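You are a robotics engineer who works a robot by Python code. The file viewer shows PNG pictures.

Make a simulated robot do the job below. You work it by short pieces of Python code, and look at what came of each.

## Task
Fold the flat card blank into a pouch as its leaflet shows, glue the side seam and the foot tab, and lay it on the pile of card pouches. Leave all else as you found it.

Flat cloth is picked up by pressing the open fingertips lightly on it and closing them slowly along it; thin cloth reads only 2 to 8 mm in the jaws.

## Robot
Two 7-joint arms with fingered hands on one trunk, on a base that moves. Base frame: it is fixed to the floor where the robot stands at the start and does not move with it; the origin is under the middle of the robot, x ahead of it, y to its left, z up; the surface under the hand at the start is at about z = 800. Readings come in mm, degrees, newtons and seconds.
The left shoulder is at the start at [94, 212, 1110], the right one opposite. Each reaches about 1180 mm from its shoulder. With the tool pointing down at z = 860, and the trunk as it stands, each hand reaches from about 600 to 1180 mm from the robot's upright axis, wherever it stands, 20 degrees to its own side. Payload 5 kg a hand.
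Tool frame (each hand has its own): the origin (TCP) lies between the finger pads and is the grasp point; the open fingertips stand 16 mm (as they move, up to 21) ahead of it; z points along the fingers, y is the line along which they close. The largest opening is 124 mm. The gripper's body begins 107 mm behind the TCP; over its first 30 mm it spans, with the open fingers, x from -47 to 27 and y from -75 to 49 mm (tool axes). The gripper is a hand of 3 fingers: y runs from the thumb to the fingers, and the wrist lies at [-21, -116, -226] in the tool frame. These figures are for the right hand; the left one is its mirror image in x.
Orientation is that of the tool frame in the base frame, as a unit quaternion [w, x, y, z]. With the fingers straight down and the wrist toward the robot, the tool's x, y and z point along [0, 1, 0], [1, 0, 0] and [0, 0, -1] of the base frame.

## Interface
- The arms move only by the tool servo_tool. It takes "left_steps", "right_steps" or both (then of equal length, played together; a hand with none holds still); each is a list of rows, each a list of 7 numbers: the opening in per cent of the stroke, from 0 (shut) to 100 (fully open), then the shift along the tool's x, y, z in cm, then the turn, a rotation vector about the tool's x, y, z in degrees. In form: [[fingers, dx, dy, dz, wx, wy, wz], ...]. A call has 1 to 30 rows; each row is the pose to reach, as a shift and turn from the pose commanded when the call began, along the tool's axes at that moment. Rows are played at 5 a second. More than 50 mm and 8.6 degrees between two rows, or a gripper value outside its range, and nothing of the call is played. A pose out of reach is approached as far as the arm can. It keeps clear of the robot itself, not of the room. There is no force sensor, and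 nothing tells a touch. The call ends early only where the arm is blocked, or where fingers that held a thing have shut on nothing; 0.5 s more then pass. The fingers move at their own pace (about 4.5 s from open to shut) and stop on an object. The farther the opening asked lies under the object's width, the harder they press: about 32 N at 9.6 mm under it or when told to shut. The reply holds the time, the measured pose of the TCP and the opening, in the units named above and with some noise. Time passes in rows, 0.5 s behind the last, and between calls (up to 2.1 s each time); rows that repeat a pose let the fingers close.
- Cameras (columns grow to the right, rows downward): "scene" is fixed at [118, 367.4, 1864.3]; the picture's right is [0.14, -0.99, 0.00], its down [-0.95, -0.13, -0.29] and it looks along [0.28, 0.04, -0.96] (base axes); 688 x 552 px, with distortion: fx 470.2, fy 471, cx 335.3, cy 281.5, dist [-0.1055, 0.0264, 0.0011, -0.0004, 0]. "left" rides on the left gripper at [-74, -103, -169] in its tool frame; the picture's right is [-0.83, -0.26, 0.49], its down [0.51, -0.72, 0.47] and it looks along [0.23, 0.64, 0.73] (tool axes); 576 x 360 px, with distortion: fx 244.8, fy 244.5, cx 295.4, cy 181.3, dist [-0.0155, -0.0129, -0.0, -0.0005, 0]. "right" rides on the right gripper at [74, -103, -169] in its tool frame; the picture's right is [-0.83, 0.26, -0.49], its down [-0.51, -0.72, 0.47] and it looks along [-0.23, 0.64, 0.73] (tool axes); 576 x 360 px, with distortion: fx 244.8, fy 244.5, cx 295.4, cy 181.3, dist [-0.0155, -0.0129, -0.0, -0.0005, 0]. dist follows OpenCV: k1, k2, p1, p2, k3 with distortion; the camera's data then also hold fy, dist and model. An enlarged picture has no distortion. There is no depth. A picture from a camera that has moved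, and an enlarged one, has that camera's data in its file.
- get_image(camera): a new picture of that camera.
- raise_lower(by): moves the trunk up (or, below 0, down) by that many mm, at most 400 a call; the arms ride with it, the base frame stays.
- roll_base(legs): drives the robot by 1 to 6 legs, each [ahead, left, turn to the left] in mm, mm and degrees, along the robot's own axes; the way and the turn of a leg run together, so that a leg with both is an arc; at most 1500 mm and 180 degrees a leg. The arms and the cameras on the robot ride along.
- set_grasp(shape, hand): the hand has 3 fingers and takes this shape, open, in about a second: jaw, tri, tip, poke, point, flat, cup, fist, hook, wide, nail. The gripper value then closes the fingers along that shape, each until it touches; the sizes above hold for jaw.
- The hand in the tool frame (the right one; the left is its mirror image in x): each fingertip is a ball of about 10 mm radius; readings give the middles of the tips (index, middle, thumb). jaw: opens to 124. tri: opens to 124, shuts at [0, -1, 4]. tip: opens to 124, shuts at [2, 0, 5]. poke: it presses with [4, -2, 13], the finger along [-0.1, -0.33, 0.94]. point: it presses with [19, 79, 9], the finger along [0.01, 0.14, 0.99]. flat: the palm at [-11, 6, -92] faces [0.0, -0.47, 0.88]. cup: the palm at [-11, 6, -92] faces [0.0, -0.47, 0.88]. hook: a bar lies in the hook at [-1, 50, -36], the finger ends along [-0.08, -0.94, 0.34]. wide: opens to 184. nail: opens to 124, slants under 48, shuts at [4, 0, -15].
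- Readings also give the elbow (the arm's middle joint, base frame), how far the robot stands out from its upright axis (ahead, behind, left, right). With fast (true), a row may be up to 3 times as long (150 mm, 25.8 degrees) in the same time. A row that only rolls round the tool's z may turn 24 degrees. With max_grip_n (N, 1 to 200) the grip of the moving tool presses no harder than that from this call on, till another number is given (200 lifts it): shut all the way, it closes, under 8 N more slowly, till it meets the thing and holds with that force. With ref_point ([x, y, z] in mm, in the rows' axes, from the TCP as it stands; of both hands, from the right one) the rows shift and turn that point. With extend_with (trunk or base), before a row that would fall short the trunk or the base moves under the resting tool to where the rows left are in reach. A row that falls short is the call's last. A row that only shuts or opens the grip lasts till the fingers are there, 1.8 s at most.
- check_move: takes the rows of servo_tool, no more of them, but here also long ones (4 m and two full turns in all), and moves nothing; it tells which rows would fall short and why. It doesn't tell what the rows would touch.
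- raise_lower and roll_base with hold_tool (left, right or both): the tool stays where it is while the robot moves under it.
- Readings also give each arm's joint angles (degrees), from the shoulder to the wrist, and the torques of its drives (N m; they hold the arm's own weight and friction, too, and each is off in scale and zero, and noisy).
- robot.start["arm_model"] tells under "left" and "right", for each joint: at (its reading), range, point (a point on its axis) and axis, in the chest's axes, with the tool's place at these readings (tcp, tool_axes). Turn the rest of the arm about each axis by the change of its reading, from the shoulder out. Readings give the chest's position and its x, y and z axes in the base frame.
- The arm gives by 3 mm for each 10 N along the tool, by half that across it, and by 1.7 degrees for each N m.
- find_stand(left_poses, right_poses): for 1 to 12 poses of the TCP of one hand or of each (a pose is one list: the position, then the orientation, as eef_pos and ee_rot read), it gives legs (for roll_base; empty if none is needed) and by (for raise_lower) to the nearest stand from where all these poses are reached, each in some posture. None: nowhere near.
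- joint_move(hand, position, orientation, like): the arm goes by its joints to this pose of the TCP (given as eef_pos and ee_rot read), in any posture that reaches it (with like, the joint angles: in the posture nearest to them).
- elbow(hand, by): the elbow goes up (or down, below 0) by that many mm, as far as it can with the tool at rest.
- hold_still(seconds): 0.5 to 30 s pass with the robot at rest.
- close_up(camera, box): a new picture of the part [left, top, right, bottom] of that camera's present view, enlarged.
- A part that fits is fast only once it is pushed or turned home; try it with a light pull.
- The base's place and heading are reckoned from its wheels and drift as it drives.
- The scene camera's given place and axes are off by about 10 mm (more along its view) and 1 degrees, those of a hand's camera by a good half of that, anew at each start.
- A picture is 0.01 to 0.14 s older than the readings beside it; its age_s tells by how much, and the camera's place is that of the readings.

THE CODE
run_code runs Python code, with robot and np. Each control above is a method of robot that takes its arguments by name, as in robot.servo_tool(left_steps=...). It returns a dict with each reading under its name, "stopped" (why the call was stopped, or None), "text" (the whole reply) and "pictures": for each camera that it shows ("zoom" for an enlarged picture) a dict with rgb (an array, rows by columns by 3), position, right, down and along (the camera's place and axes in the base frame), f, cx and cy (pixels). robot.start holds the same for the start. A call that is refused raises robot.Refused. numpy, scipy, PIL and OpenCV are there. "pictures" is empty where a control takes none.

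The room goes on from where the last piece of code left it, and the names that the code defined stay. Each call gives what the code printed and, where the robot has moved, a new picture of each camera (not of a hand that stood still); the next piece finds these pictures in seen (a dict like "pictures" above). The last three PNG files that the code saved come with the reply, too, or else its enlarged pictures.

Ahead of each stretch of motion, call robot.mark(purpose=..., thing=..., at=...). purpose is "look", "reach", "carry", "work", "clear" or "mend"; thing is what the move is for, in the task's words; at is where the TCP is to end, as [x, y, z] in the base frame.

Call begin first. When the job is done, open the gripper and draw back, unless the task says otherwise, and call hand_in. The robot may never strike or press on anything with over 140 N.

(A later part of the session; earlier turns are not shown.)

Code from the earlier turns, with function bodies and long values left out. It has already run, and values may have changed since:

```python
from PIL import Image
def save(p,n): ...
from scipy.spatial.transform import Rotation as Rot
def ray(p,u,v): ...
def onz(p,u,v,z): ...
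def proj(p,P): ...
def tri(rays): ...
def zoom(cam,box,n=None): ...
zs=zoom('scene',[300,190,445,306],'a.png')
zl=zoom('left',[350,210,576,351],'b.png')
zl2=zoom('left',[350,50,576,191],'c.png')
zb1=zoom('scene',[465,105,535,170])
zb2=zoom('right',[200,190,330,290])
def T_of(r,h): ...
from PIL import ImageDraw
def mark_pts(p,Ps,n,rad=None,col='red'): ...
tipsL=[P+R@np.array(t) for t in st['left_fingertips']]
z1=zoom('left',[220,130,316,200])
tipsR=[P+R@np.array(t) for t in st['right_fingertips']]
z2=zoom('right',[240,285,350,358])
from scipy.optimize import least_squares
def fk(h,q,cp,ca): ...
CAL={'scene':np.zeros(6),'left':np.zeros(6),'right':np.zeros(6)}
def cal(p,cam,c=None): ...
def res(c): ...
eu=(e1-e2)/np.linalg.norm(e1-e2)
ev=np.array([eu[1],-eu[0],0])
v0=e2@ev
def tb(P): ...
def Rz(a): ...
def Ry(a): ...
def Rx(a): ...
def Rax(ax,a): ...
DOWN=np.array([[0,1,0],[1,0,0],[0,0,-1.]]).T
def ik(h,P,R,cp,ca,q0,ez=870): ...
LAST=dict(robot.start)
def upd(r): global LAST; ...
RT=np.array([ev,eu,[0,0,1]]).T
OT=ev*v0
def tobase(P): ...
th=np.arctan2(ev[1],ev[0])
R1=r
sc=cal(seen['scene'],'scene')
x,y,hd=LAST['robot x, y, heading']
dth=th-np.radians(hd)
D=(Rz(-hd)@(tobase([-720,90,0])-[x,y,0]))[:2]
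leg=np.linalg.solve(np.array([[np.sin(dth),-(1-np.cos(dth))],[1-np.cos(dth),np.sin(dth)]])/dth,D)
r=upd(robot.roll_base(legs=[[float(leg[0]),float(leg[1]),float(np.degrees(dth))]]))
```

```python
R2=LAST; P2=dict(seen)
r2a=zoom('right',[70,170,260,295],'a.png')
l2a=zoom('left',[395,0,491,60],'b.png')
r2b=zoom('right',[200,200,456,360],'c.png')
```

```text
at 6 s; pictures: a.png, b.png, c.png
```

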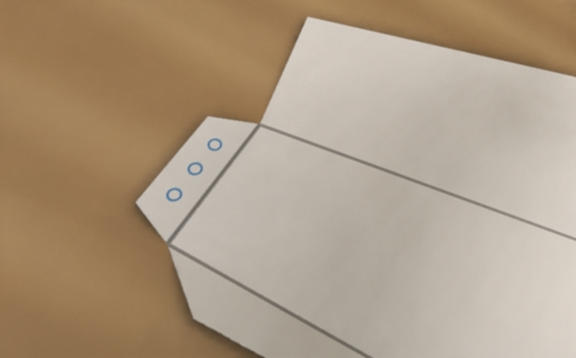

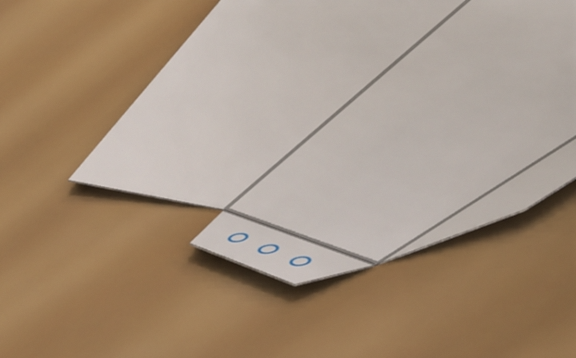

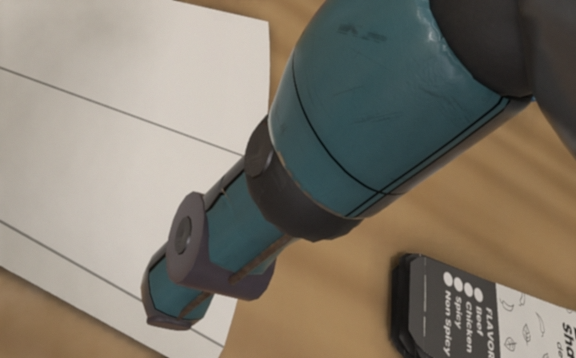

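```python
from scipy.spatial.transform import Slerp
from scipy.interpolate import PchipInterpolator
def meas(h,r=None):
    P,R=T_of(LAST if r is None else r,h); return tb(P),RT.T@R
CMD={h:meas(h) for h in ('left','right')}; GRIP={'left':100.,'right':100.}
def tips(h,r=None):
    r=LAST if r is None else r
    P,R=meas(h,r); return np.array([P+R@np.array(t) for t in r[h+'_fingertips']])
def ang(Ra,Rb): return np.degrees(Rot.from_matrix(Ra.T@Rb).magnitude())
def path(h,wps,n=None,v=35,w=7.0,ease=True,start=None):
    """wps: (P,R,grip) in the table frame -> list of poses, one for each row"""
    s0=start or (CMD[h][0],CMD[h][1],GRIP[h])
    W=[s0]
    for P,R,g in wps: W.append((W[-1][0] if P is None else np.array(P,float),W[-1][1] if R is None else R,W[-1][2] if g is None else g))
    c=np.r_[0,np.cumsum([max(np.linalg.norm(b[0]-a[0])/v,ang(a[1],b[1])/w,abs(a[2]-b[2])/6,0.05) for a,b in zip(W,W[1:])])]
    fp=PchipInterpolator(c,np.array([x[0] for x in W])); fr=Slerp(c,Rot.from_matrix([x[1] for x in W]))
    if n is None: n=int(np.ceil(c[-1]+(1 if ease and c[-1]>1.5 else 0)))
    d=np.ones(n)
    if ease and n>2: d[0]=d[-1]=0.5
    s=np.clip(np.cumsum(d)/d.sum()*c[-1],0,c[-1])
    return [(fp(t),fr(t).as_matrix(),float(np.interp(t,c,[x[2] for x in W]))) for t in s]
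def rows(h,poses,base=None):
    P0,R0=base or CMD[h]
    return [[round(float(g),2)]+[round(float(x),3) for x in R0.T@(P-P0)/10]+[round(float(x),3) for x in np.degrees(Rot.from_matrix(R0.T@R).as_rotvec())] for P,R,g in poses]
def play(left=None,right=None,**kw):
    d={h:list(p) for h,p in (('left',left),('right',right)) if p}
    n=max(len(p) for p in d.values())
    for h in d: d[h]+= [d[h][-1]]*(n-len(d[h]))
    for i in range(0,n,30):
        r=upd(robot.servo_tool(**{h+'_steps':rows(h,p[i:i+30]) for h,p in d.items()},**kw))
        for h,p in d.items():
            e=p[i:i+30][-1]; CMD[h]=(np.array(e[0]),e[1]); GRIP[h]=e[2]
        extra={k:v for k,v in r.items() if k not in robot.start and 'joints allow' not in k}
        if extra: print('EXTRA',extra)
        if r['stopped'] or any('short' in k for k in extra): break
    for h in d: show(h)
    return r
def show(h):
    P,R=meas(h); print(h,'t',LAST['clock'],'P',P,'err',P-CMD[h][0],'rot err %.1f'%ang(R,CMD[h][1]),'gap',LAST[h+'_finger_gap'],'tips',LAST[h+'_fingertips'],'\n   q',LAST[h+'_joint angles'],'tq',LAST[h+'_joint torques'],'elbow',tb(np.array(LAST[h+'_elbow'])))
def check(left=None,right=None):
    for h,p in (('left',left),('right',right)):
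        if p:
            if len(p)>30: p=[p[int(i)] for i in np.linspace(0,len(p)-1,30).round()]
            print(h,len(p),robot.check_move(**{h+'_steps':rows(h,p)})['text'])
def mk(purpose,thing,P): robot.mark(purpose=purpose,thing=thing,at=tobase(P).round().tolist())
RL=Rz(5.8)@DOWN; RH=Rz(80)@DOWN
pl=path('left',[([20,330,915],None,60),([75,185,865],RL,36)],n=16)
pr=path('right',[([112,50,865],RH,65)],n=16)
check(pl,pr)
print(CMD)
```

```text
left 16 every row is in reach
left fingertips at the last pose, as now bent (base frame): [[479.0, 385.0, 860.0], [469.0, 408.0, 859.0], [348.0, 328.0, 862.0]]
right 16 every row is in reach
right fingertips at the last pose, as now bent (base frame): [[475.0, 316.0, 862.0], [499.0, 322.0, 861.0], [511.0, 178.0, 864.0]]
{'left': (array([-106.5,  553.1,  921.5]), array([[ 0.1,  1. , -0. ],
       [ 1. , -0.1, -0. ],
       [-0. , -0. , -1. ]])), 'right': (array([120.9, 102.2, 960. ]), array([[-0.,  1.,  0.],
       [ 1.,  0.,  0.],
       [ 0.,  0., -1.]]))}
at 6 s; pictures: scene
```

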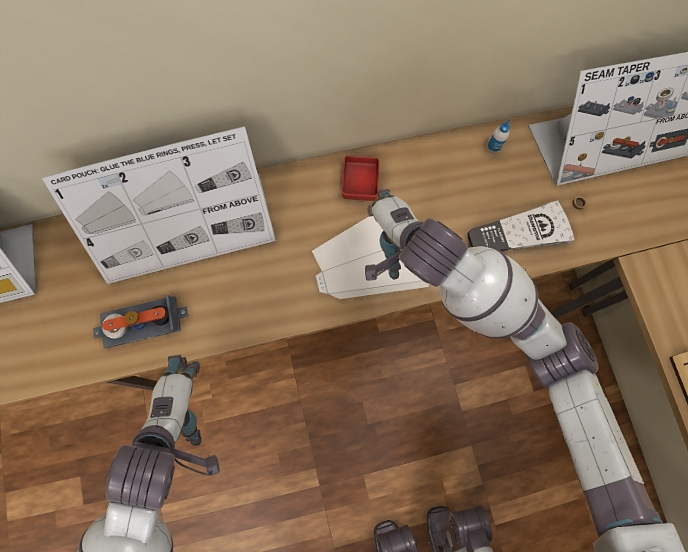

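```python
mk('reach','side seam flap of the card blank',[75,190,865])
r=upd(robot.set_grasp(shape='nail',hand='left')); show('left')
pl=path('left',[([20,330,915],Rz(10)@DOWN,60),([75,190,865],RL,36)],n=16)
pr=path('right',[([112,48,865],RH,65)],n=16)
r=play(pl,pr)
R3=LAST; P3=r['pictures']
```

```text
left t 6.5 P [-108.7  555.2  920.5] err [-2.2  2.1 -1. ] rot err 0.1 gap 116.7 tips [[-0.4, 70.6, 2.7], [12.9, -4.6, -50.6], [-0.2, -71.3, 1.6]] 
   q [36.8, 72.8, 14.7, 123.6, 69.2, -79.1, 23.3] tq [17.74, 30.98, 15.54, 3.8, -0.14, 1.21, 0.15] elbow [-591.3  759.3  980.4]
left t 10.4 P [ 72.7 191.8 864. ] err [-2.3  1.8 -1. ] rot err 0.2 gap 45.2 tips [[-4.6, 29.2, -14.9], [13.2, -4.1, -58.0], [-1.9, -32.1, -14.9]] 
   q [87.5, 28.7, -43.4, 109.1, 29.4, -102.0, 51.4] tq [39.22, 4.1, 14.07, 9.7, -0.82, 0.93, 0.23] elbow [-270.8  508.1  871.9]
right t 10.4 P [111.3  49.4 865.8] err [-0.7  1.4  0.8] rot err 0.3 gap 81.1 tips [[8.1, 49.2, 5.2], [-14.6, 50.4, 4.9], [0.3, -51.1, 4.0]] 
   q [92.2, 20.7, -35.3, 82.2, 73.3, -91.9, -38.2] tq [49.75, -0.69, 15.87, 11.76, 0.73, 0.74, 0.27] elbow [-228.8 -271.5  889.9]
at 10 s; pictures: scene, right, left
```

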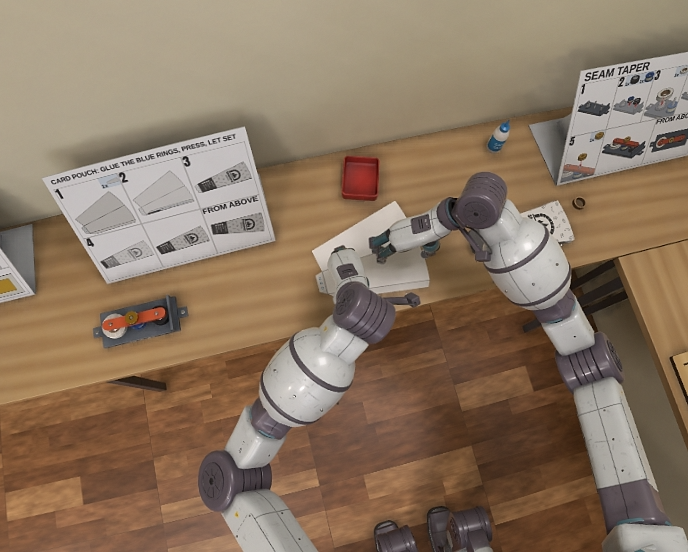

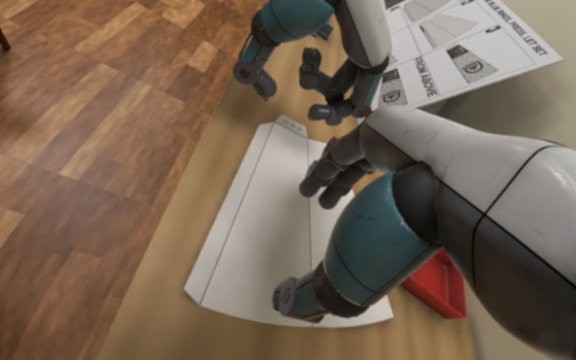

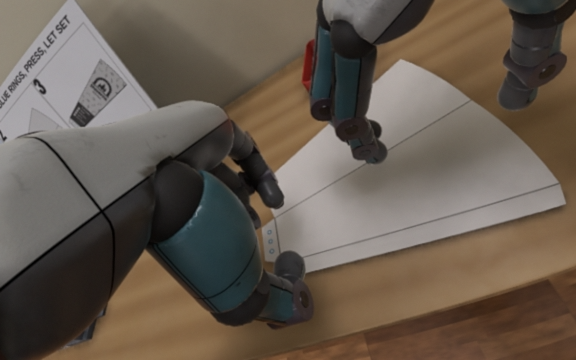

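```python
CMD['left']=(CMD['left'][0]+[-2.2,2.0,-1.0],CMD['left'][1])
r3a=zoom('right',[225,55,353,135],'a.png')
r3b=zoom('right',[245,105,341,165],'b.png')
r3c=zoom('right',[170,210,410,360],'c.png')
```

```text
at 10 s; pictures: a.png, b.png, c.png
```

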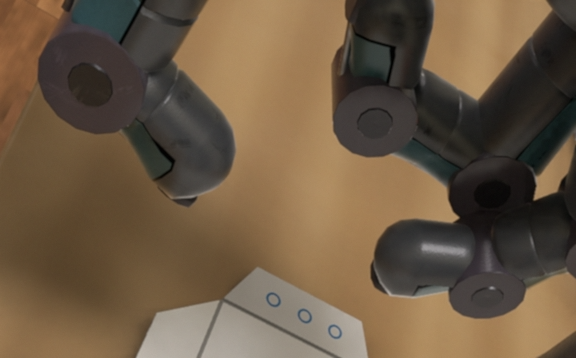

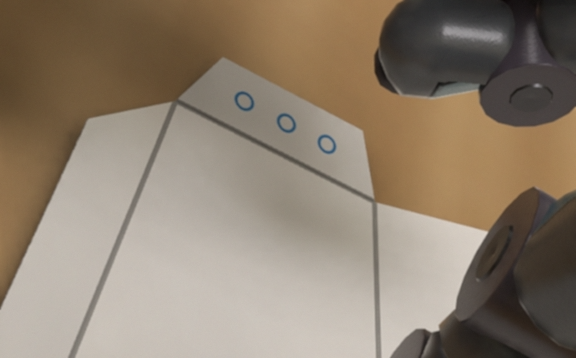

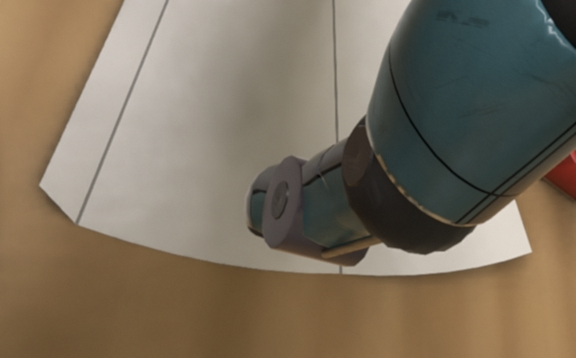

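```python
l3a=zoom('left',[215,170,391,280],'a.png')
l3b=zoom('left',[320,50,576,210],'b.png')
s3=zoom('scene',[340,215,455,307],'c.png')
```

```text
at 10 s; pictures: a.png, b.png, c.png
```

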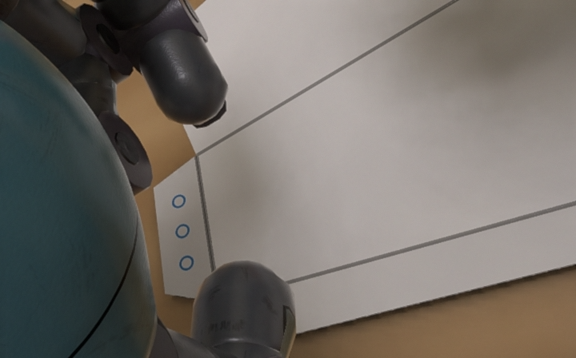

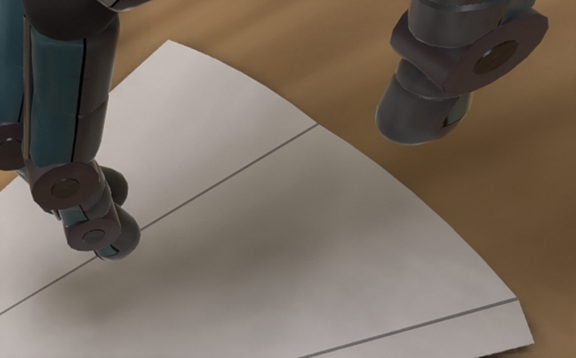

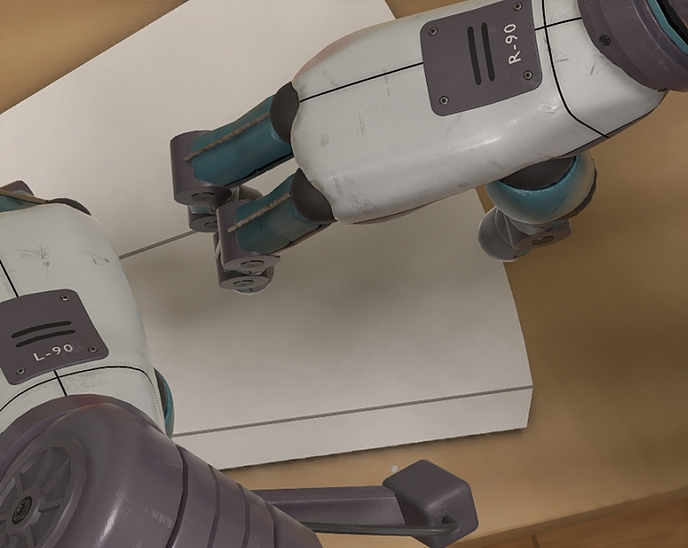

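```python
OBS=[
(zs,'scene',0,dict(A=(106,386),B=(132,490),T1=(75.5,407),T2=(94,482),F1=(189,515),E=(449,53),C=(548.5,230.5),D=(611,425.5),F2=(606.5,458),r1=(95.8,419),r2=(101.3,441),r3=(107,463.3))),
(zl,'left',1,dict(A=(169,145),B=(310,258),T1=(158,187),T2=(256,274),F1=(420,255.5),G=(52,80),r1=(190,188.5),r2=(218,212),r3=(248,237.5))),
(zl2,'left',1,dict(E=(213,98.5),C=(464,120))),
(r2a,'right',0,dict(A=(259.5,124.5),B=(168,244),T1=(207.5,116.5),T2=(136,202),F1=(193.5,319),G=(307.5,16.5),r1=(214.5,144.5),r2=(195,168.7),r3=(174.3,194.3))),
(l2a,'left',0,dict(A=(224,210),B=(377,263.5),T1=(191,242.5),T2=(296,284),F1=(528,209),G=(69,179.5),r1=(237.7,237.3),r2=(268,248.7),r3=(300.3,261))),
(r2b,'right',0,dict(E=(268.5,21))),
(r3b,'right',0,dict(A=(374.5,202),B=(176,100.5),T1=(362.5,130.5),T2=(223,57.5),F1=(87.5,118.5),r1=(327,144),r2=(286.3,123),r3=(244.5,101))),
(r3c,'right',0,dict(D=(77,224.5),F2=(39.5,185),C=(341,273.5),E=(531.5,252))),
(l3a,'left',0,dict(A=(196,155),T1=(153.5,187.5),T2=(165,294),r1=(178.5,201),r2=(182.5,231),r3=(186.5,263))),
(l3b,'left',0,dict(E=(169,40),C=(318,124),D=(517,298.5),F2=(534,343))),
(zb1,'scene',0,dict(N=(417,133))),(zb2,'right',1,dict(N=(391,95)))]
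tl,tr=[[tobase(t) for t in tips(h,R3)] for h in ('left','right')]
KN=[(r3a,'right',(193,157),tl[2]),(r3a,'right',(412,257),tl[0]),(l3a,'left',(190,88),tl[0]),(l3a,'left',(245,310),tl[2]),(l3b,'left',(414,107),tr[2]),(l3b,'left',(112,232),tr[0]),(s3,'scene',(503,237),tr[2]),(s3,'scene',(249,268),tr[0]),(z1,'left',(249,273),tipsL[1]),(z2,'right',(203,222),tipsR[2])]
PT={}
def ba(z0=(800.5,3)):
    names=sorted({k for o in OBS for k in o[3]})
    x0=[]
    for k in names:
        if k in PT: x0+=list(tobase(PT[k]))
        else:
            o=[o for o in OBS if k in o[3]][0]; x0+=list(onz(cal(o[0],o[1]),*o[3][k],925 if k=='N' else 800))
    cams=['scene','left','right']
    def f(x):
        C={c:x[6*i:6*i+6] for i,c in enumerate(cams)}; dr=x[18:21]; zt=x[21]; X=dict(zip(names,x[22:].reshape(-1,3))); out=[]
        for p,c,old,d in OBS:
            q=cal(p,c,C[c])
            for k,uv in d.items():
                o,dd=ray(q,*uv); P=X[k]
                if old: P=Rz(dr[2])@P+[dr[0],dr[1],0]
                out+=list(np.cross(P-o,dd)/0.4)
        for p,c,uv,P in KN:
            o,dd=ray(cal(p,c,C[c]),*uv); out+=list(np.cross(P-o,dd)/0.7)
        for k in 'ABCD': out.append((X[k][2]-zt)/0.15)
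        out.append((zt-z0[0])/z0[1])
        for c in cams: out+=list(C[c][:3]/(10 if c=='scene' else 4))+list(C[c][3:]/0.6)
        return np.r_[out,dr/[6,6,0.6]]
    s=least_squares(f,np.r_[CAL['scene'],CAL['left'],CAL['right'],0,0,0,800,x0],loss='soft_l1')
    for i,c in enumerate(cams): CAL[c]=s.x[6*i:6*i+6]; print(c,np.round(CAL[c],2).tolist())
    print('drift',s.x[18:21],'zt',s.x[21],'rms',np.sqrt(np.mean(s.fun**2)),'max',np.abs(s.fun).max())
    for k,P in zip(names,s.x[22:].reshape(-1,3)): PT[k]=tb(P); print(k,PT[k])
    for p,c,uv,P in KN:
        o,dd=ray(cal(p,c),*uv); print(round(np.linalg.norm(np.cross(P-o,dd)),1),end=' ')
ba()
def hinge(P,a,b):
    e=(b-a)/np.linalg.norm(b-a); w=P-a-e*((P-a)@e); return round(np.linalg.norm(w),1),round(np.degrees(np.arcsin(w[2]/np.linalg.norm(w))),1),round((P-a)@e,1)
print()
for k,a,b in [('F1','B','D'),('F2','B','D'),('T1','A','B'),('T2','A','B'),('r2','A','B'),('E','A','C'),('G','A','C'),('D','A','C'),('B','A','C')]: print(k,hinge(PT[k],PT[a],PT[b]))
```

```text
scene [6.37, 1.57, -15.94, -0.09, 0.46, -0.43]
left [3.1, -1.24, 4.0, 0.04, -0.13, -0.52]
right [-2.52, -1.54, -0.28, -0.18, -0.16, -0.19]
drift [-2.4 -0.1  0.1] zt 800.0213963848028 rms 0.5194080427108874 max 3.50419465796581
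A [134.7 235.9 800. ]
B [ 77.4 234.9 800.1]
C [165.7 -10.1 800. ]
D [ 55.3 -11.8 800. ]
E [273.2  15.3 807.2]
F1 [ 57.3 210.2 804.5]
F2 [ 38.2  -3.2 804.4]
G [190.6 249.  803.6]
N [ 354.8 -271.   951.1]
T1 [126.2 253.4 804.4]
T2 [ 85.1 252.9 804.4]
r1 [118.  244.7 802.2]
r2 [105.9 244.5 802.2]
r3 [ 93.8 244.3 802.3]
2.4 0.6 0.6 2.5 1.7 0.9 0.7 0.2 2.0 1.5 
F1 (np.float64(18.3), np.float64(14.0), np.float64(26.4))
F2 (np.float64(18.3), np.float64(14.0), np.float64(240.6))
T1 (np.float64(18.2), np.float64(14.1), np.float64(8.1))
T2 (np.float64(18.4), np.float64(13.6), np.float64(49.3))
r2 (np.float64(9.3), np.float64(13.7), np.float64(28.6))
E (np.float64(110.1), np.float64(3.8), np.float64(236.3))
G (np.float64(57.2), np.float64(3.6), np.float64(-6.0))
D (np.float64(109.8), np.float64(-0.0), np.float64(235.8))
B (np.float64(57.0), np.float64(0.1), np.float64(-6.1))
at 10 s; pictures: none, as the robot has not moved
```

```python
def zoom_at(cam,P,half,n=None,pic=None):
    p=cal(pic or robot.get_image(camera=cam)['pictures'][cam],cam); u,v=proj(p,tobase(P)); H,W=p['rgb'].shape[:2]; hv=half*H/W
    u=np.clip(u,half,W-half); v=np.clip(v,hv,H-hv)
    return cal(zoom(cam,[round(u-half),round(v-hv),round(u+half),round(v+hv)],n),cam)
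def grid(p,lines,n,scale=2):
    im=Image.fromarray(p['rgb']); im=im.resize((im.width*scale,im.height*scale),Image.LANCZOS); d=ImageDraw.Draw(im)
    for L,col in lines:
        q=[tuple((proj(p,tobase(P))+0.5)*scale-0.5) for P in L]
        if len(q)==1: u,v=q[0]; d.line([u-5,v,u+5,v],fill=col); d.line([u,v-5,u,v+5],fill=col)
        else: d.line(q,fill=col)
    im.save(n)
def circ(p,P,rad=10):
    w=np.array(P)-tb(p['position']); w/=np.linalg.norm(w); a=np.cross(w,[0.3,0.5,0.8]);a/=np.linalg.norm(a);b=np.cross(w,a)
    return [P+rad*(a*np.cos(t)+b*np.sin(t)) for t in np.linspace(0,2*np.pi,40)]
P,R=meas('left'); t=tips('left')
for i,n,cam in [(2,'a.png','right'),(0,'b.png','right'),(0,'c.png','left')]:
    z=zoom_at(cam,t[i],36)
    L=[(circ(z,t[i]),'red'),([t[i]],'red')]
    for dy in (-5,0,5):
        L.append(([t[i]+R@[-4,dy,11],t[i]+R@[4,dy,11]],'yellow' if dy else 'lime'))
    grid(z,L,n)
```

```text
at 10 s; pictures: a.png, b.png, c.png
```

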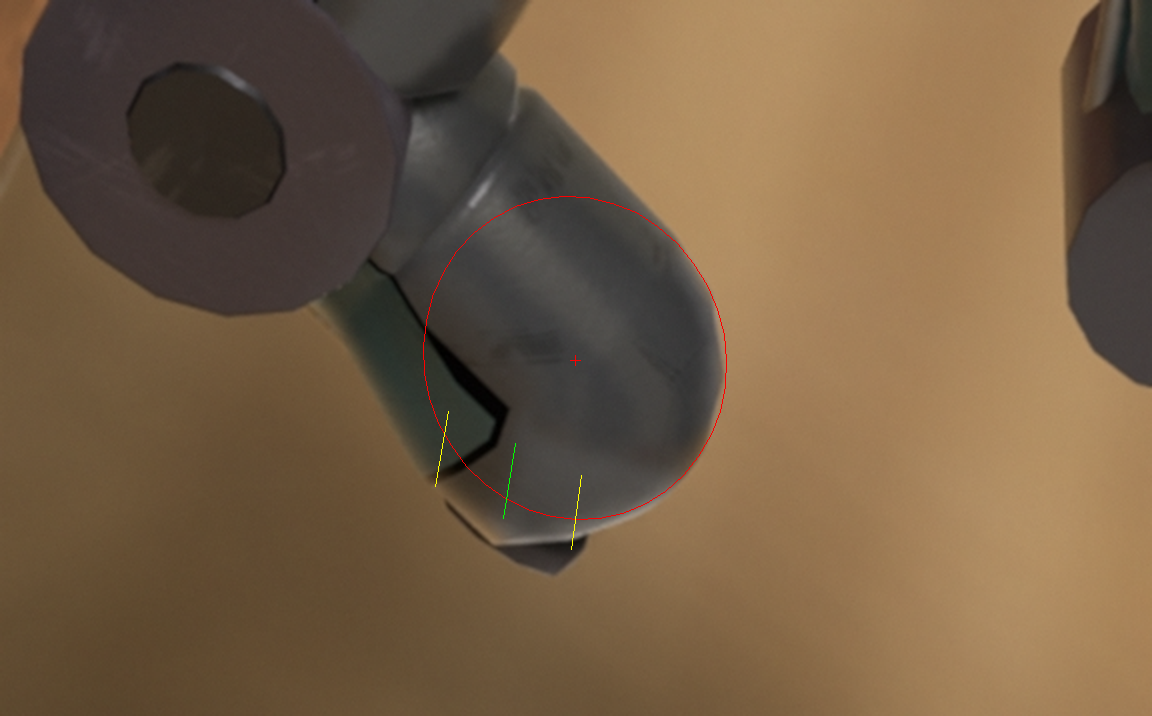

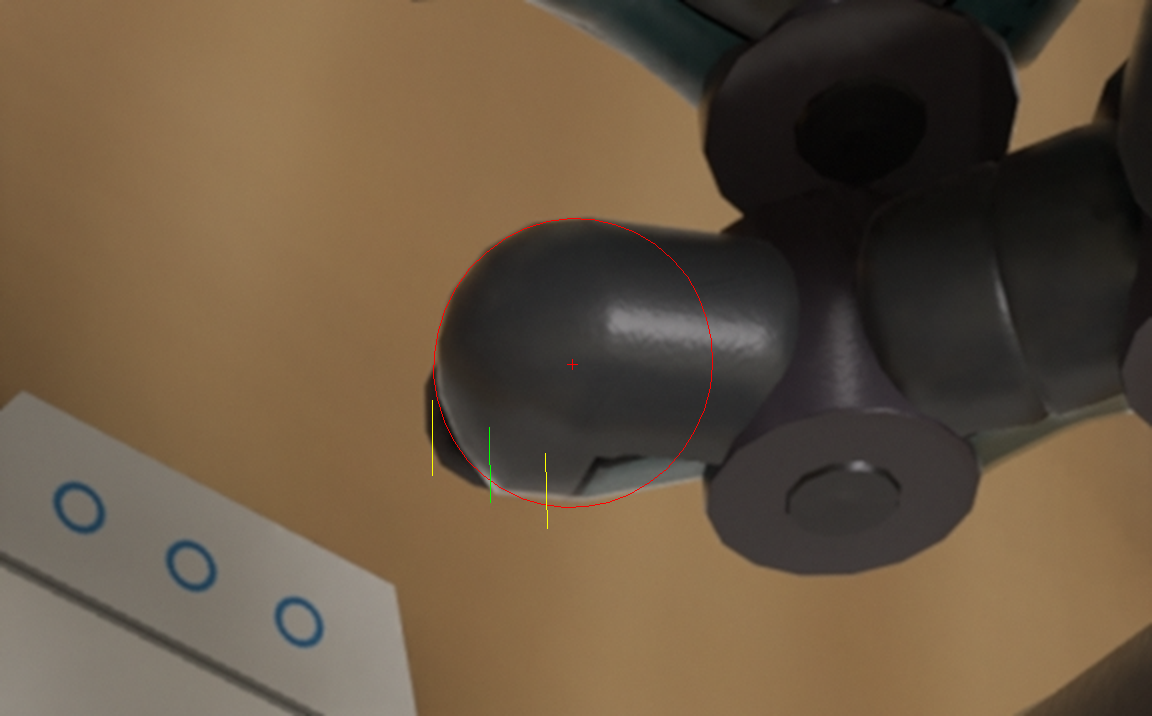

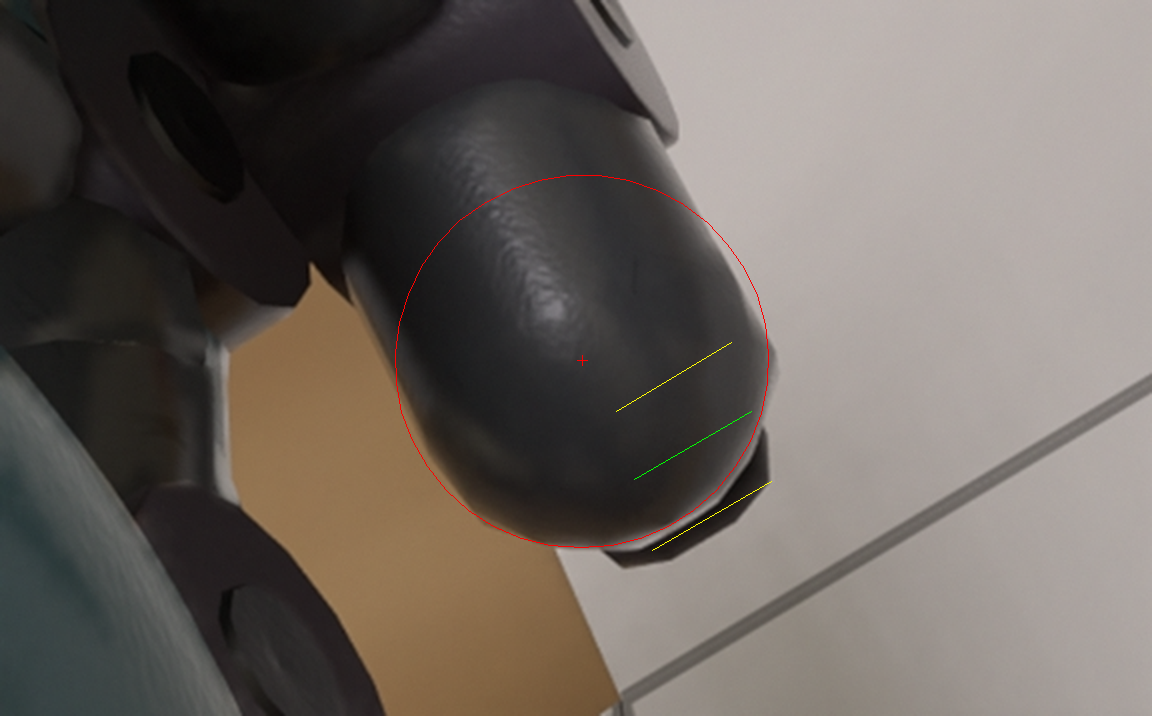

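```python
for i in range(3):
    g=robot.get_image(camera='right'); print(list(g.keys()),g['pictures']['right']['position'])
P,R=meas('left'); t=tips('left'); z=zoom_at('right',t[2],36)
def onplane(p,u,v,P0,n):
    o,d=ray(p,u,v); o=tb(o); d=RT.T@d; return o+d*((P0-o)@n)/(d@n)
for dx in (-8,-11): print('knuckle',R.T@(onplane(z,103.5,70,t[2]+R@[dx,0,0],R[:,0])-t[2]))
es=(PT['B']-PT['D']); es[2]=0; es/=np.linalg.norm(es); ns=np.array([es[1],-es[0],0]); print(es*100,ns*100)
Z=np.array([0,0,1.])
yaw_s=np.degrees(np.arctan2(ns[1],ns[0])); print(yaw_s)
```

```text
['stopped', 'text', 'taken', 'pictures'] [ 444.1  130.6 1034.2]
['stopped', 'text', 'taken', 'pictures'] [ 444.1  130.6 1034.2]
['stopped', 'text', 'taken', 'pictures'] [ 444.1  130.6 1034.2]
knuckle [ -8.  -27.4  -8.2]
knuckle [-11.  -27.7 -10.2]
[ 8.9 99.6  0. ] [99.6 -8.9  0. ]
-5.119075038597258
at 10 s; pictures: 054_zoom.png
```

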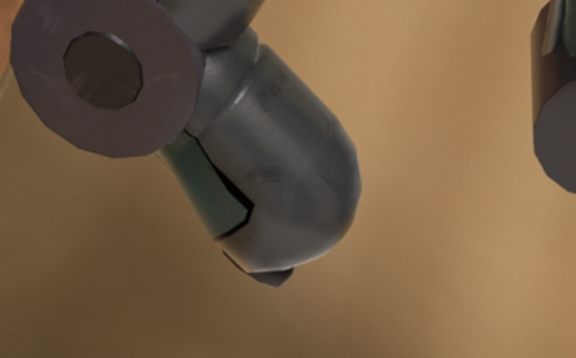

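```python
TH=np.array(LAST['left_fingertips'][2]); IX=np.array(LAST['left_fingertips'][0])
RL=Rz(yaw_s)@Ry(-10)@DOWN
K=PT['B']-es*55; K[2]=800
def thumb_pose(s,z,R=None,K_=None,n_=None):
    R=RL if R is None else R
    return (K if K_ is None else K_)+(ns if n_ is None else n_)*s+Z*z-R@TH
Pl=thumb_pose(-33,14)
mk('reach','side seam flap of the card blank',Pl)
pl=path('left',[(thumb_pose(-35,28),RL,None),(Pl,RL,None)],n=6)
pr=path('right',[([110,54,828],None,None),([110,54,811],None,None)],n=6)
r=play(pl,pr); print(tips('left'),tips('right'))
z=zoom_at('right',K-ns*12+Z*8,48,'a.png')
z=zoom_at('left',tips('right')[0],70,'b.png')
```

```text
left t 12.2 P [ 72.3 180.8 805.7] err [-1.5 -1.1  0.8] rot err 0.2 gap 44.1 tips [[-2.9, 31.7, -15.2], [13.4, -3.8, -56.2], [-1.5, -33.1, -16.2]] 
   q [79.9, 33.5, -46.0, 113.1, 23.6, -83.6, 46.3] tq [35.73, 6.19, 14.62, 10.9, -0.74, 1.0, 0.23] elbow [-319.8  546.4  835.9]
right t 12.2 P [109.2  53.3 815.7] err [-0.8 -0.7  4.7] rot err 0.3 gap 80.9 tips [[8.1, 49.2, 5.2], [-14.6, 50.4, 4.9], [0.3, -51.1, 4.0]] 
   q [88.9, 20.6, -36.1, 81.8, 71.7, -88.7, -40.2] tq [40.2, -0.32, 14.14, 9.81, 0.24, -0.2, 0.14] elbow [-243.7 -271.3  866.2]
[[100.5 175.2 826.2]
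 [ 60.  195.3 860.4]
 [ 36.9 182.5 815.8]] [[109.7 103.2 810.6]
 [132.3 100.5 811. ]
 [100.    3.1 811.5]]
at 12 s; pictures: scene, right, left, a.png, b.png
```

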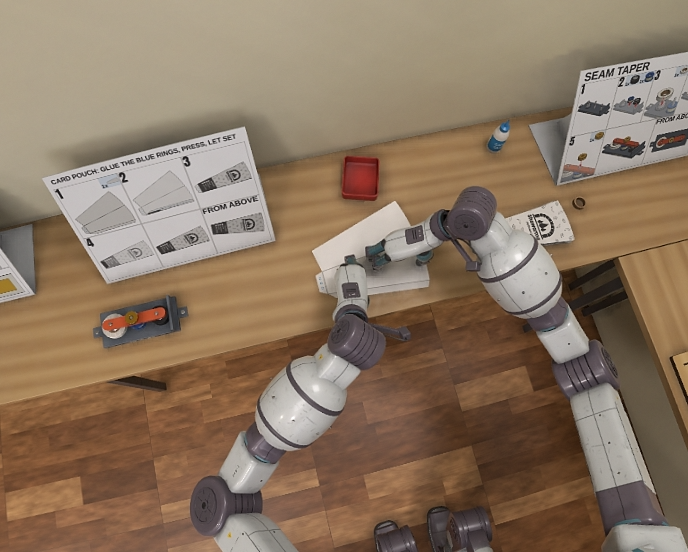

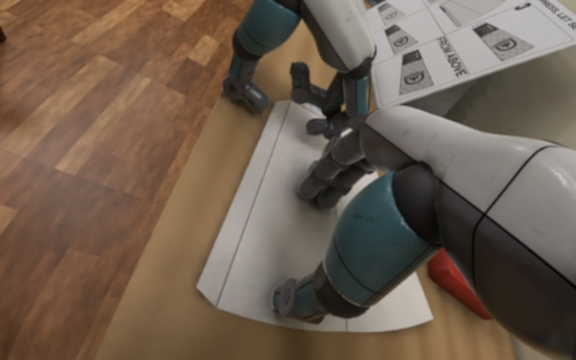

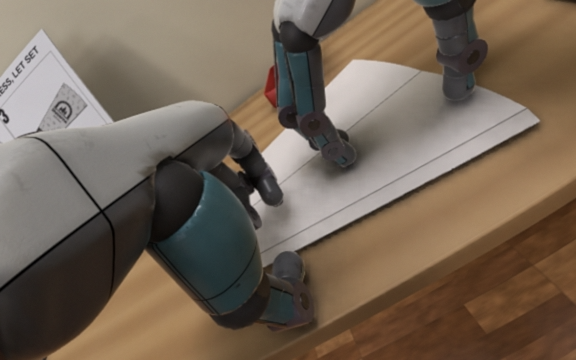

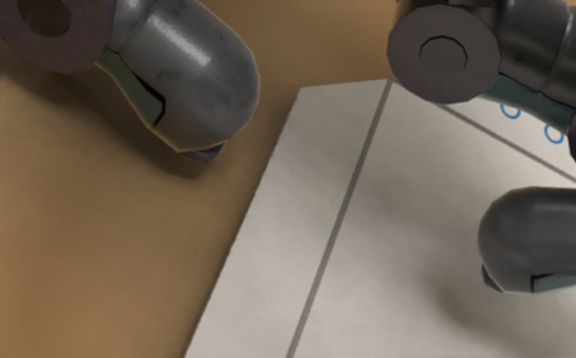

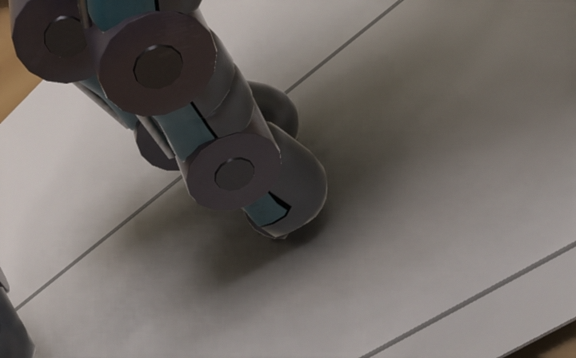

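```python
TH=np.array(LAST['left_fingertips'][2]); t=tips('left')
def outline(): return [([PT[k] for k in ['B','F1','F2','D','B','A','C','E','G','A','T1','T2','B']],'lime')]
def seg(a,b,n=12): return [a+(b-a)*s for s in np.linspace(0,1,n)]
for cam,n in [('right','a.png'),('left','b.png')]:
    z=zoom_at(cam,K-ns*18+Z*8,48)
    grid(z,outline()+[(circ(z,t[2]),'red'),([t[2]],'red'),([K],'blue'),([K-ns*17.8+Z*4.4],'blue')],n)
print((t[2]-K)@ns,(t[2]-K)@es,t[2][2])
```

```text
-35.613249920022206 -0.7366762357523888 815.8432753893869
at 12 s; pictures: a.png, b.png
```

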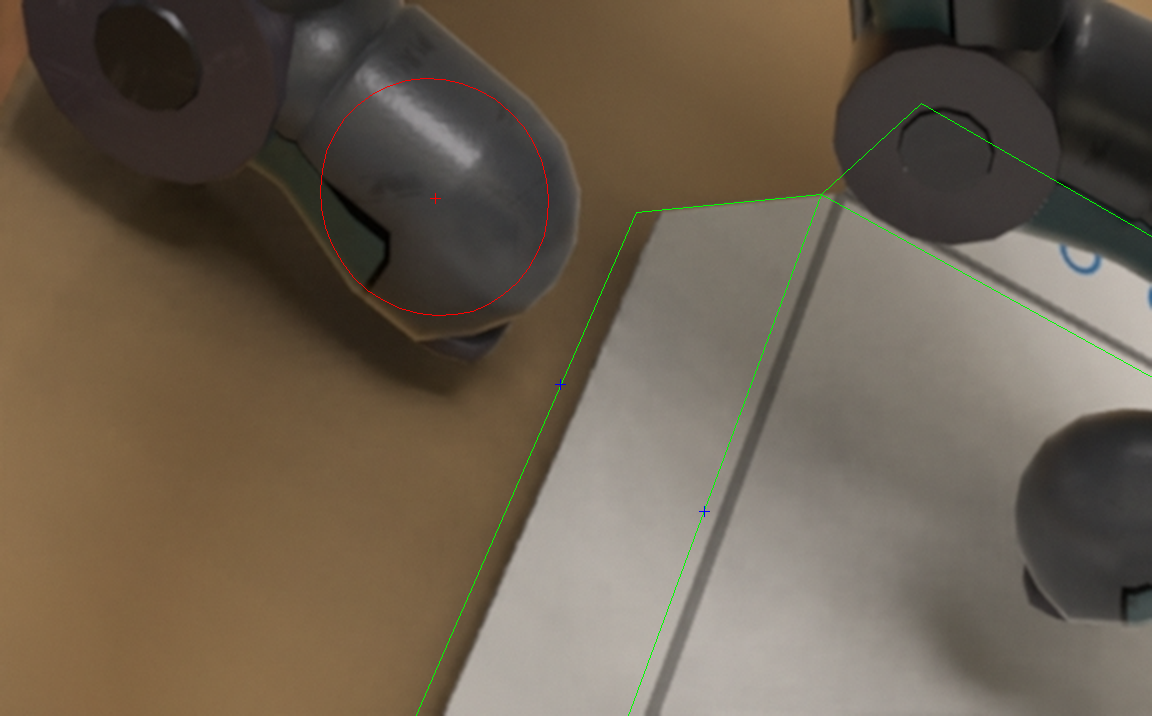

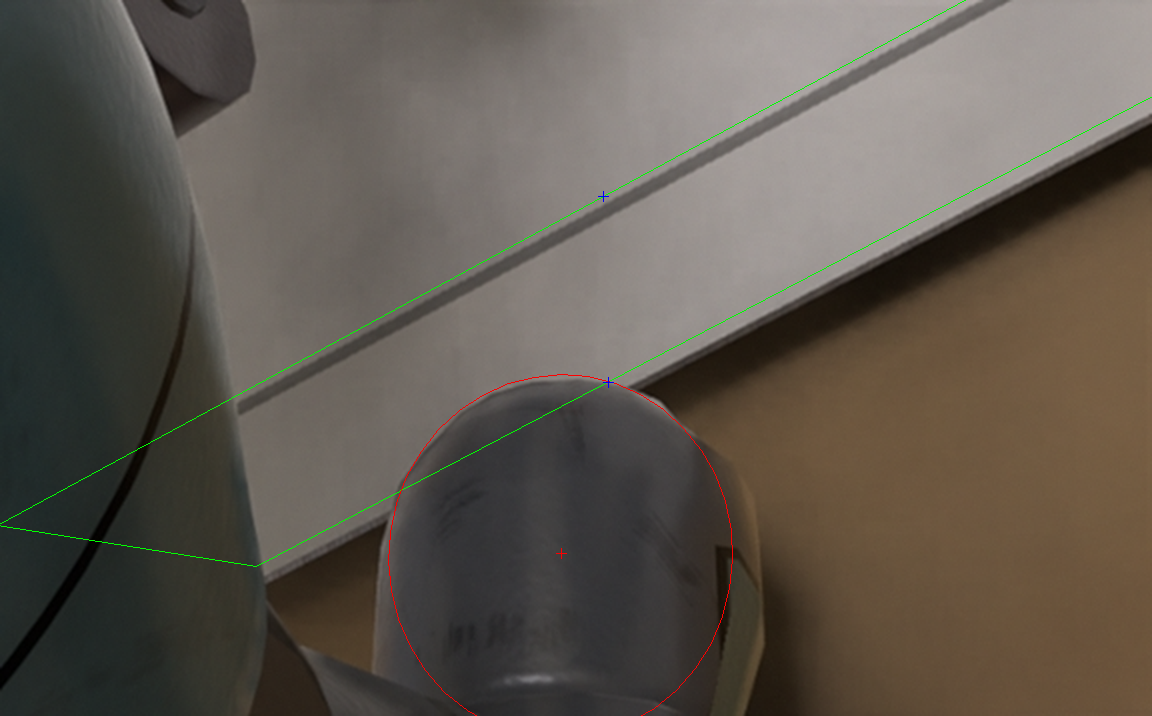

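```python
B0=CMD['left'][0]-ns*(-35.0)-Z*15.8
def sp(s,z,e=0): return (B0+ns*s+Z*z+es*e,RL,GRIP['left'])
mk('work','side seam flap',sp(4,10)[0])
r=play(left=[sp(*x) for x in [(-32,12.8),(-28,12.4),(-25,12.4),(-24,12.8),(-22.9,15.2),(-21.7,17.6),(-19.1,21.1)]])
t=tips('left'); print((t[2]-K)@ns,(t[2]-K)@es,t[2][2])
z=zoom_at('right',K-ns*12+Z*12,48,'a.png')
z=zoom_at('left',K-ns*12+Z*12-es*15,70,'b.png')
```

```text
left t 14.4 P [ 90.3 178.9 810.7] err [ 0.6 -1.5  0.5] rot err 0.2 gap 44.3 tips [[-2.9, 31.7, -15.2], [13.4, -3.8, -56.2], [-2.9, -32.7, -15.7]] 
   q [81.5, 32.8, -46.4, 110.7, 24.3, -82.8, 45.7] tq [37.96, 4.71, 14.88, 10.27, -1.05, 1.4, 0.21] elbow [-308.6  538.9  840. ]
-17.099198889497575 -2.371952295844458 820.380739142649
at 14 s; pictures: scene, left, a.png, b.png
```

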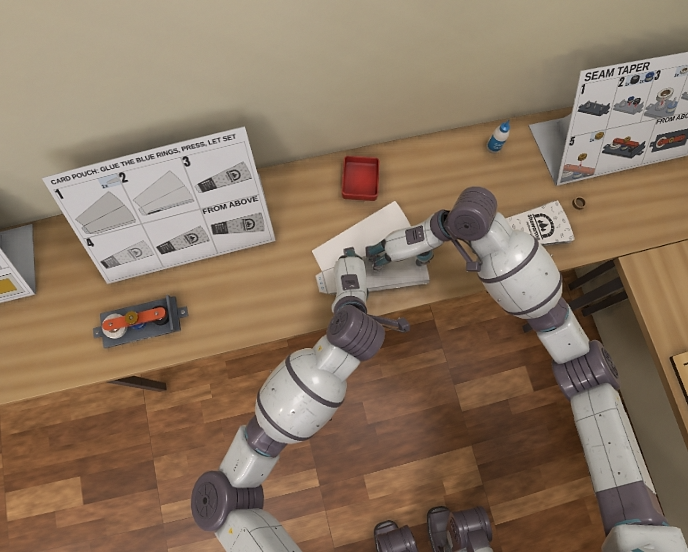

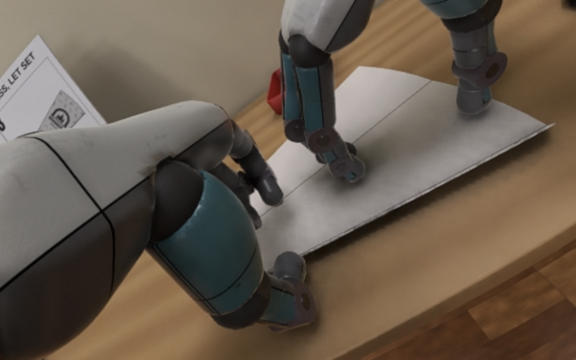

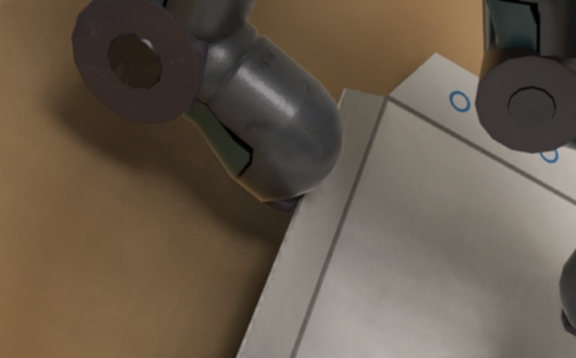

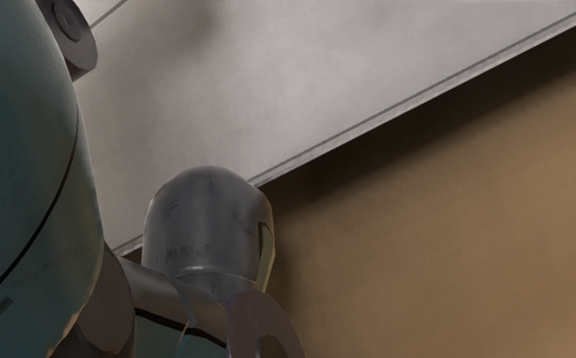

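```python
r=play(left=[sp(*x) for x in [(-16.3,23.2),(-12.8,24.0),(-9.0,23.2),(-3.6,20.5),(0,17),(2,13.5),(2.5,11),(2.5,9.5),(2.5,9.5)]])
t=tips('left'); print((t[2]-K)@ns,(t[2]-K)@es,t[2][2])
z=zoom_at('right',K+ns*2+Z*5,48,'a.png')
z=zoom_at('left',K+ns*5-es*60,120,'b.png')
z=zoom('scene',[340,235,445,319],'c.png')
```

```text
left t 16.3 P [111.7 177.8 801.9] err [ 0.6 -0.8  3.3] rot err 0.2 gap 44.3 tips [[-2.9, 31.7, -15.2], [13.4, -3.8, -56.2], [-3.1, -33.4, -17.2]] 
   q [82.1, 31.3, -46.5, 106.7, 24.0, -80.6, 44.3] tq [35.34, 5.18, 12.92, 10.26, -0.59, 0.88, 0.2] elbow [-301.5  529.   839.6]
3.437205179811606 -1.8459025737120165 813.0324318189317
at 16 s; pictures: scene, left, a.png, b.png, c.png
```

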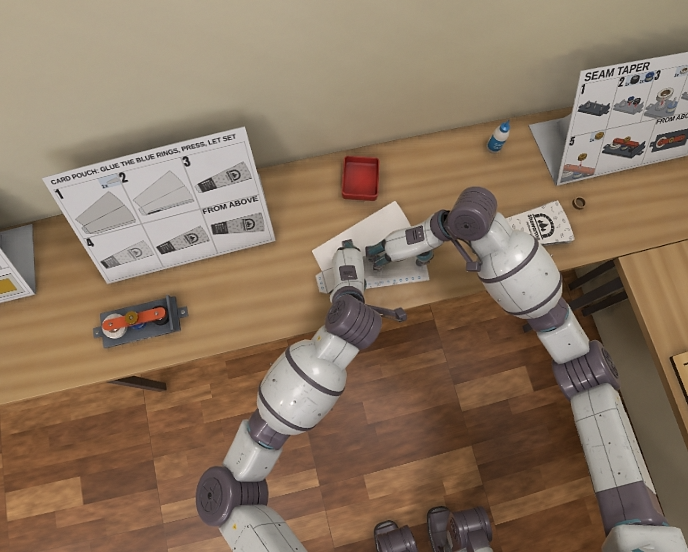

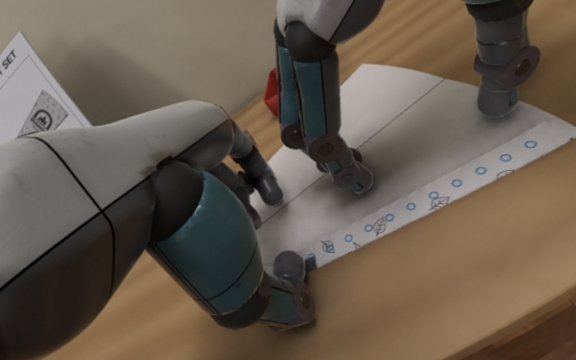

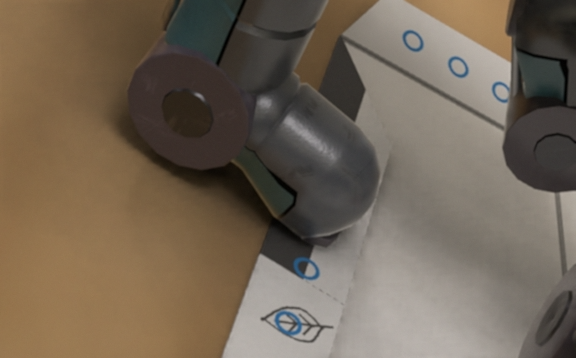

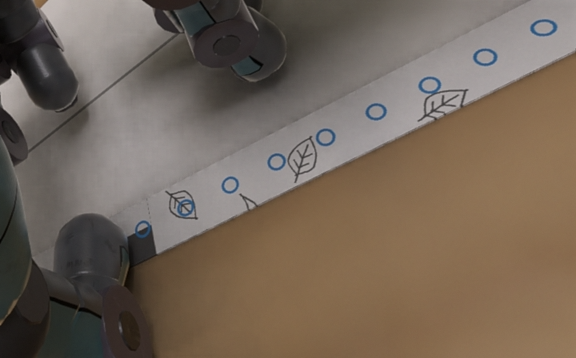

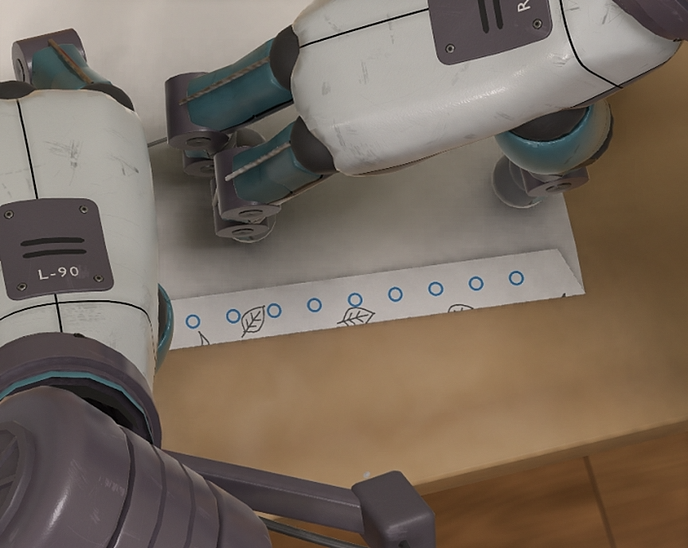

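```python
zs4=cal(z,'scene')
mk('clear','side seam flap',sp(2.5,50,45)[0])
r=play(left=[sp(*x) for x in [(2.5,15,0),(2,26,3),(2.5,40,20),(2.5,50,45)]])
r5a=zoom_at('right',K+ns*10+es*10,64,'a.png')
r5b=zoom_at('right',PT['D']+es*45+ns*8,110,'b.png')
l5=zoom_at('left',K+ns*5-es*80,120,'c.png')
```

```text
left t 17.6 P [116.1 223.  840.1] err [ 0.9 -0.4  1. ] rot err 0.2 gap 45.2 tips [[-2.9, 31.7, -15.2], [13.4, -3.8, -56.2], [-3.1, -34.1, -17.4]] 
   q [83.9, 35.3, -43.6, 107.9, 29.2, -81.2, 41.7] tq [38.69, 6.46, 14.75, 9.79, -0.8, 1.07, 0.19] elbow [-309.5  560.8  866.8]
at 18 s; pictures: scene, left, a.png, b.png, c.png
```

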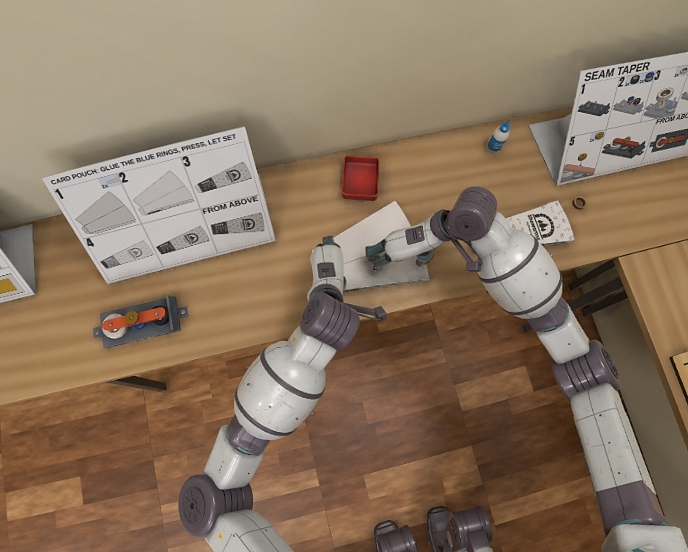

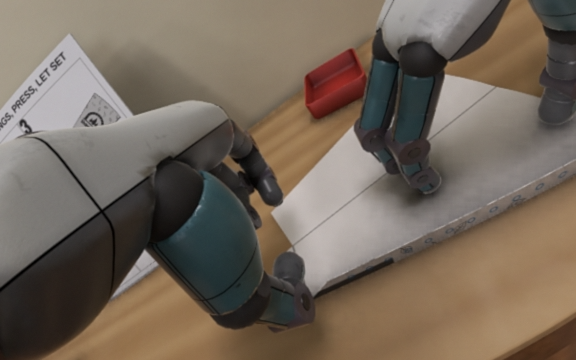

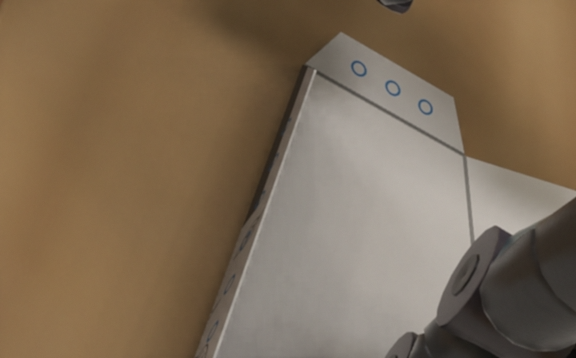

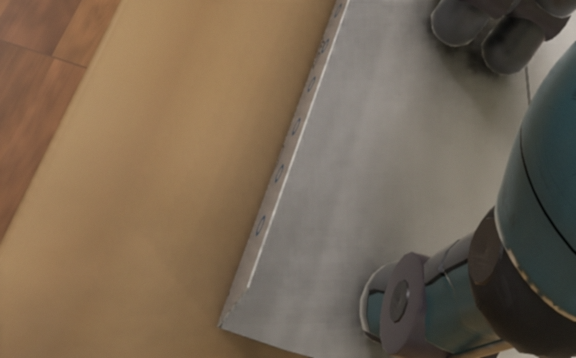

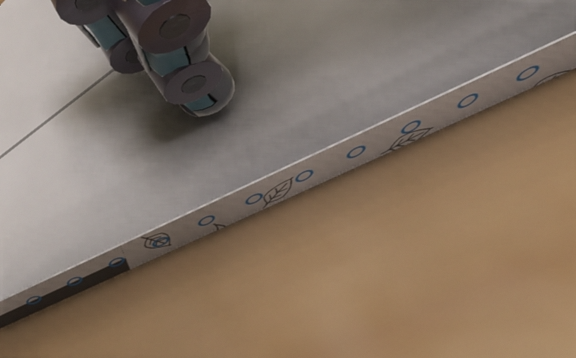

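```python
def flap_pt(th,along,w=18.3): return PT['B']-es*along+w*(-ns*np.cos(np.radians(th))+Z*np.sin(np.radians(th)))
def fit_angle(p,u,v,fn,rng=(20,181)):
    best=min((np.linalg.norm(proj(p,tobase(fn(a)))-[u,v]),a) for a in np.arange(*rng,0.5)); return best
print(fit_angle(r5b,249,287,lambda a:flap_pt(a,240.6)), proj(r5b,tobase(PT['D'])))
print(fit_angle(r5a,315,69,lambda a:flap_pt(a,26.4)), proj(r5a,tobase(PT['B'])))
s5=cal(zoom('scene',[365,245,445,309],'a.png'),'scene')
for a in (80,90,100,110,120): print(a,proj(s5,tobase(flap_pt(a,240.6))))
print(proj(s5,tobase(PT['D'])))
rp=[(192.5,321.5),(233.5,316),(274,311),(315,305),(355,300),(395.5,294.5),(435.5,289),(476,283.5),(516,278)]
Dp=tb(onz(zs4,584,294,801))
for u,v in rp:
    P=tb(onz(zs4,u,v,801)); print(P,round((P-Dp)@es,1),round((P-Dp)@ns,1))
print(Dp,np.linalg.norm(PT['B']-PT['D']))
```

```text
(np.float64(6.050723155754436), np.float64(97.5)) [207.3 327.8]
(np.float64(6.77059653984233), np.float64(95.5)) [292.4  64.2]
80 [544. 295.]
90 [542.  283.9]
100 [539.5 273.4]
110 [536.7 263.7]
120 [533.7 255.4]
[553.5 299.5]
[ 77.5 132.6 801. ] 145.2 9.7
[ 76.1 117.3 801. ] 129.9 9.7
[ 74.6 102.2 801. ] 114.8 9.5
[ 73.4  86.9 801. ] 99.4 9.7
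[ 71.9  72.  801. ] 84.4 9.5
[ 70.5  56.8 801. ] 69.2 9.5
[ 69.2  41.8 801. ] 54.1 9.6
[ 67.9  26.6 801. ] 38.9 9.6
[ 66.5  11.6 801. ] 23.8 9.6
[ 54.9 -11.2 801. ] 247.66801393891907
at 18 s; pictures: a.png
```

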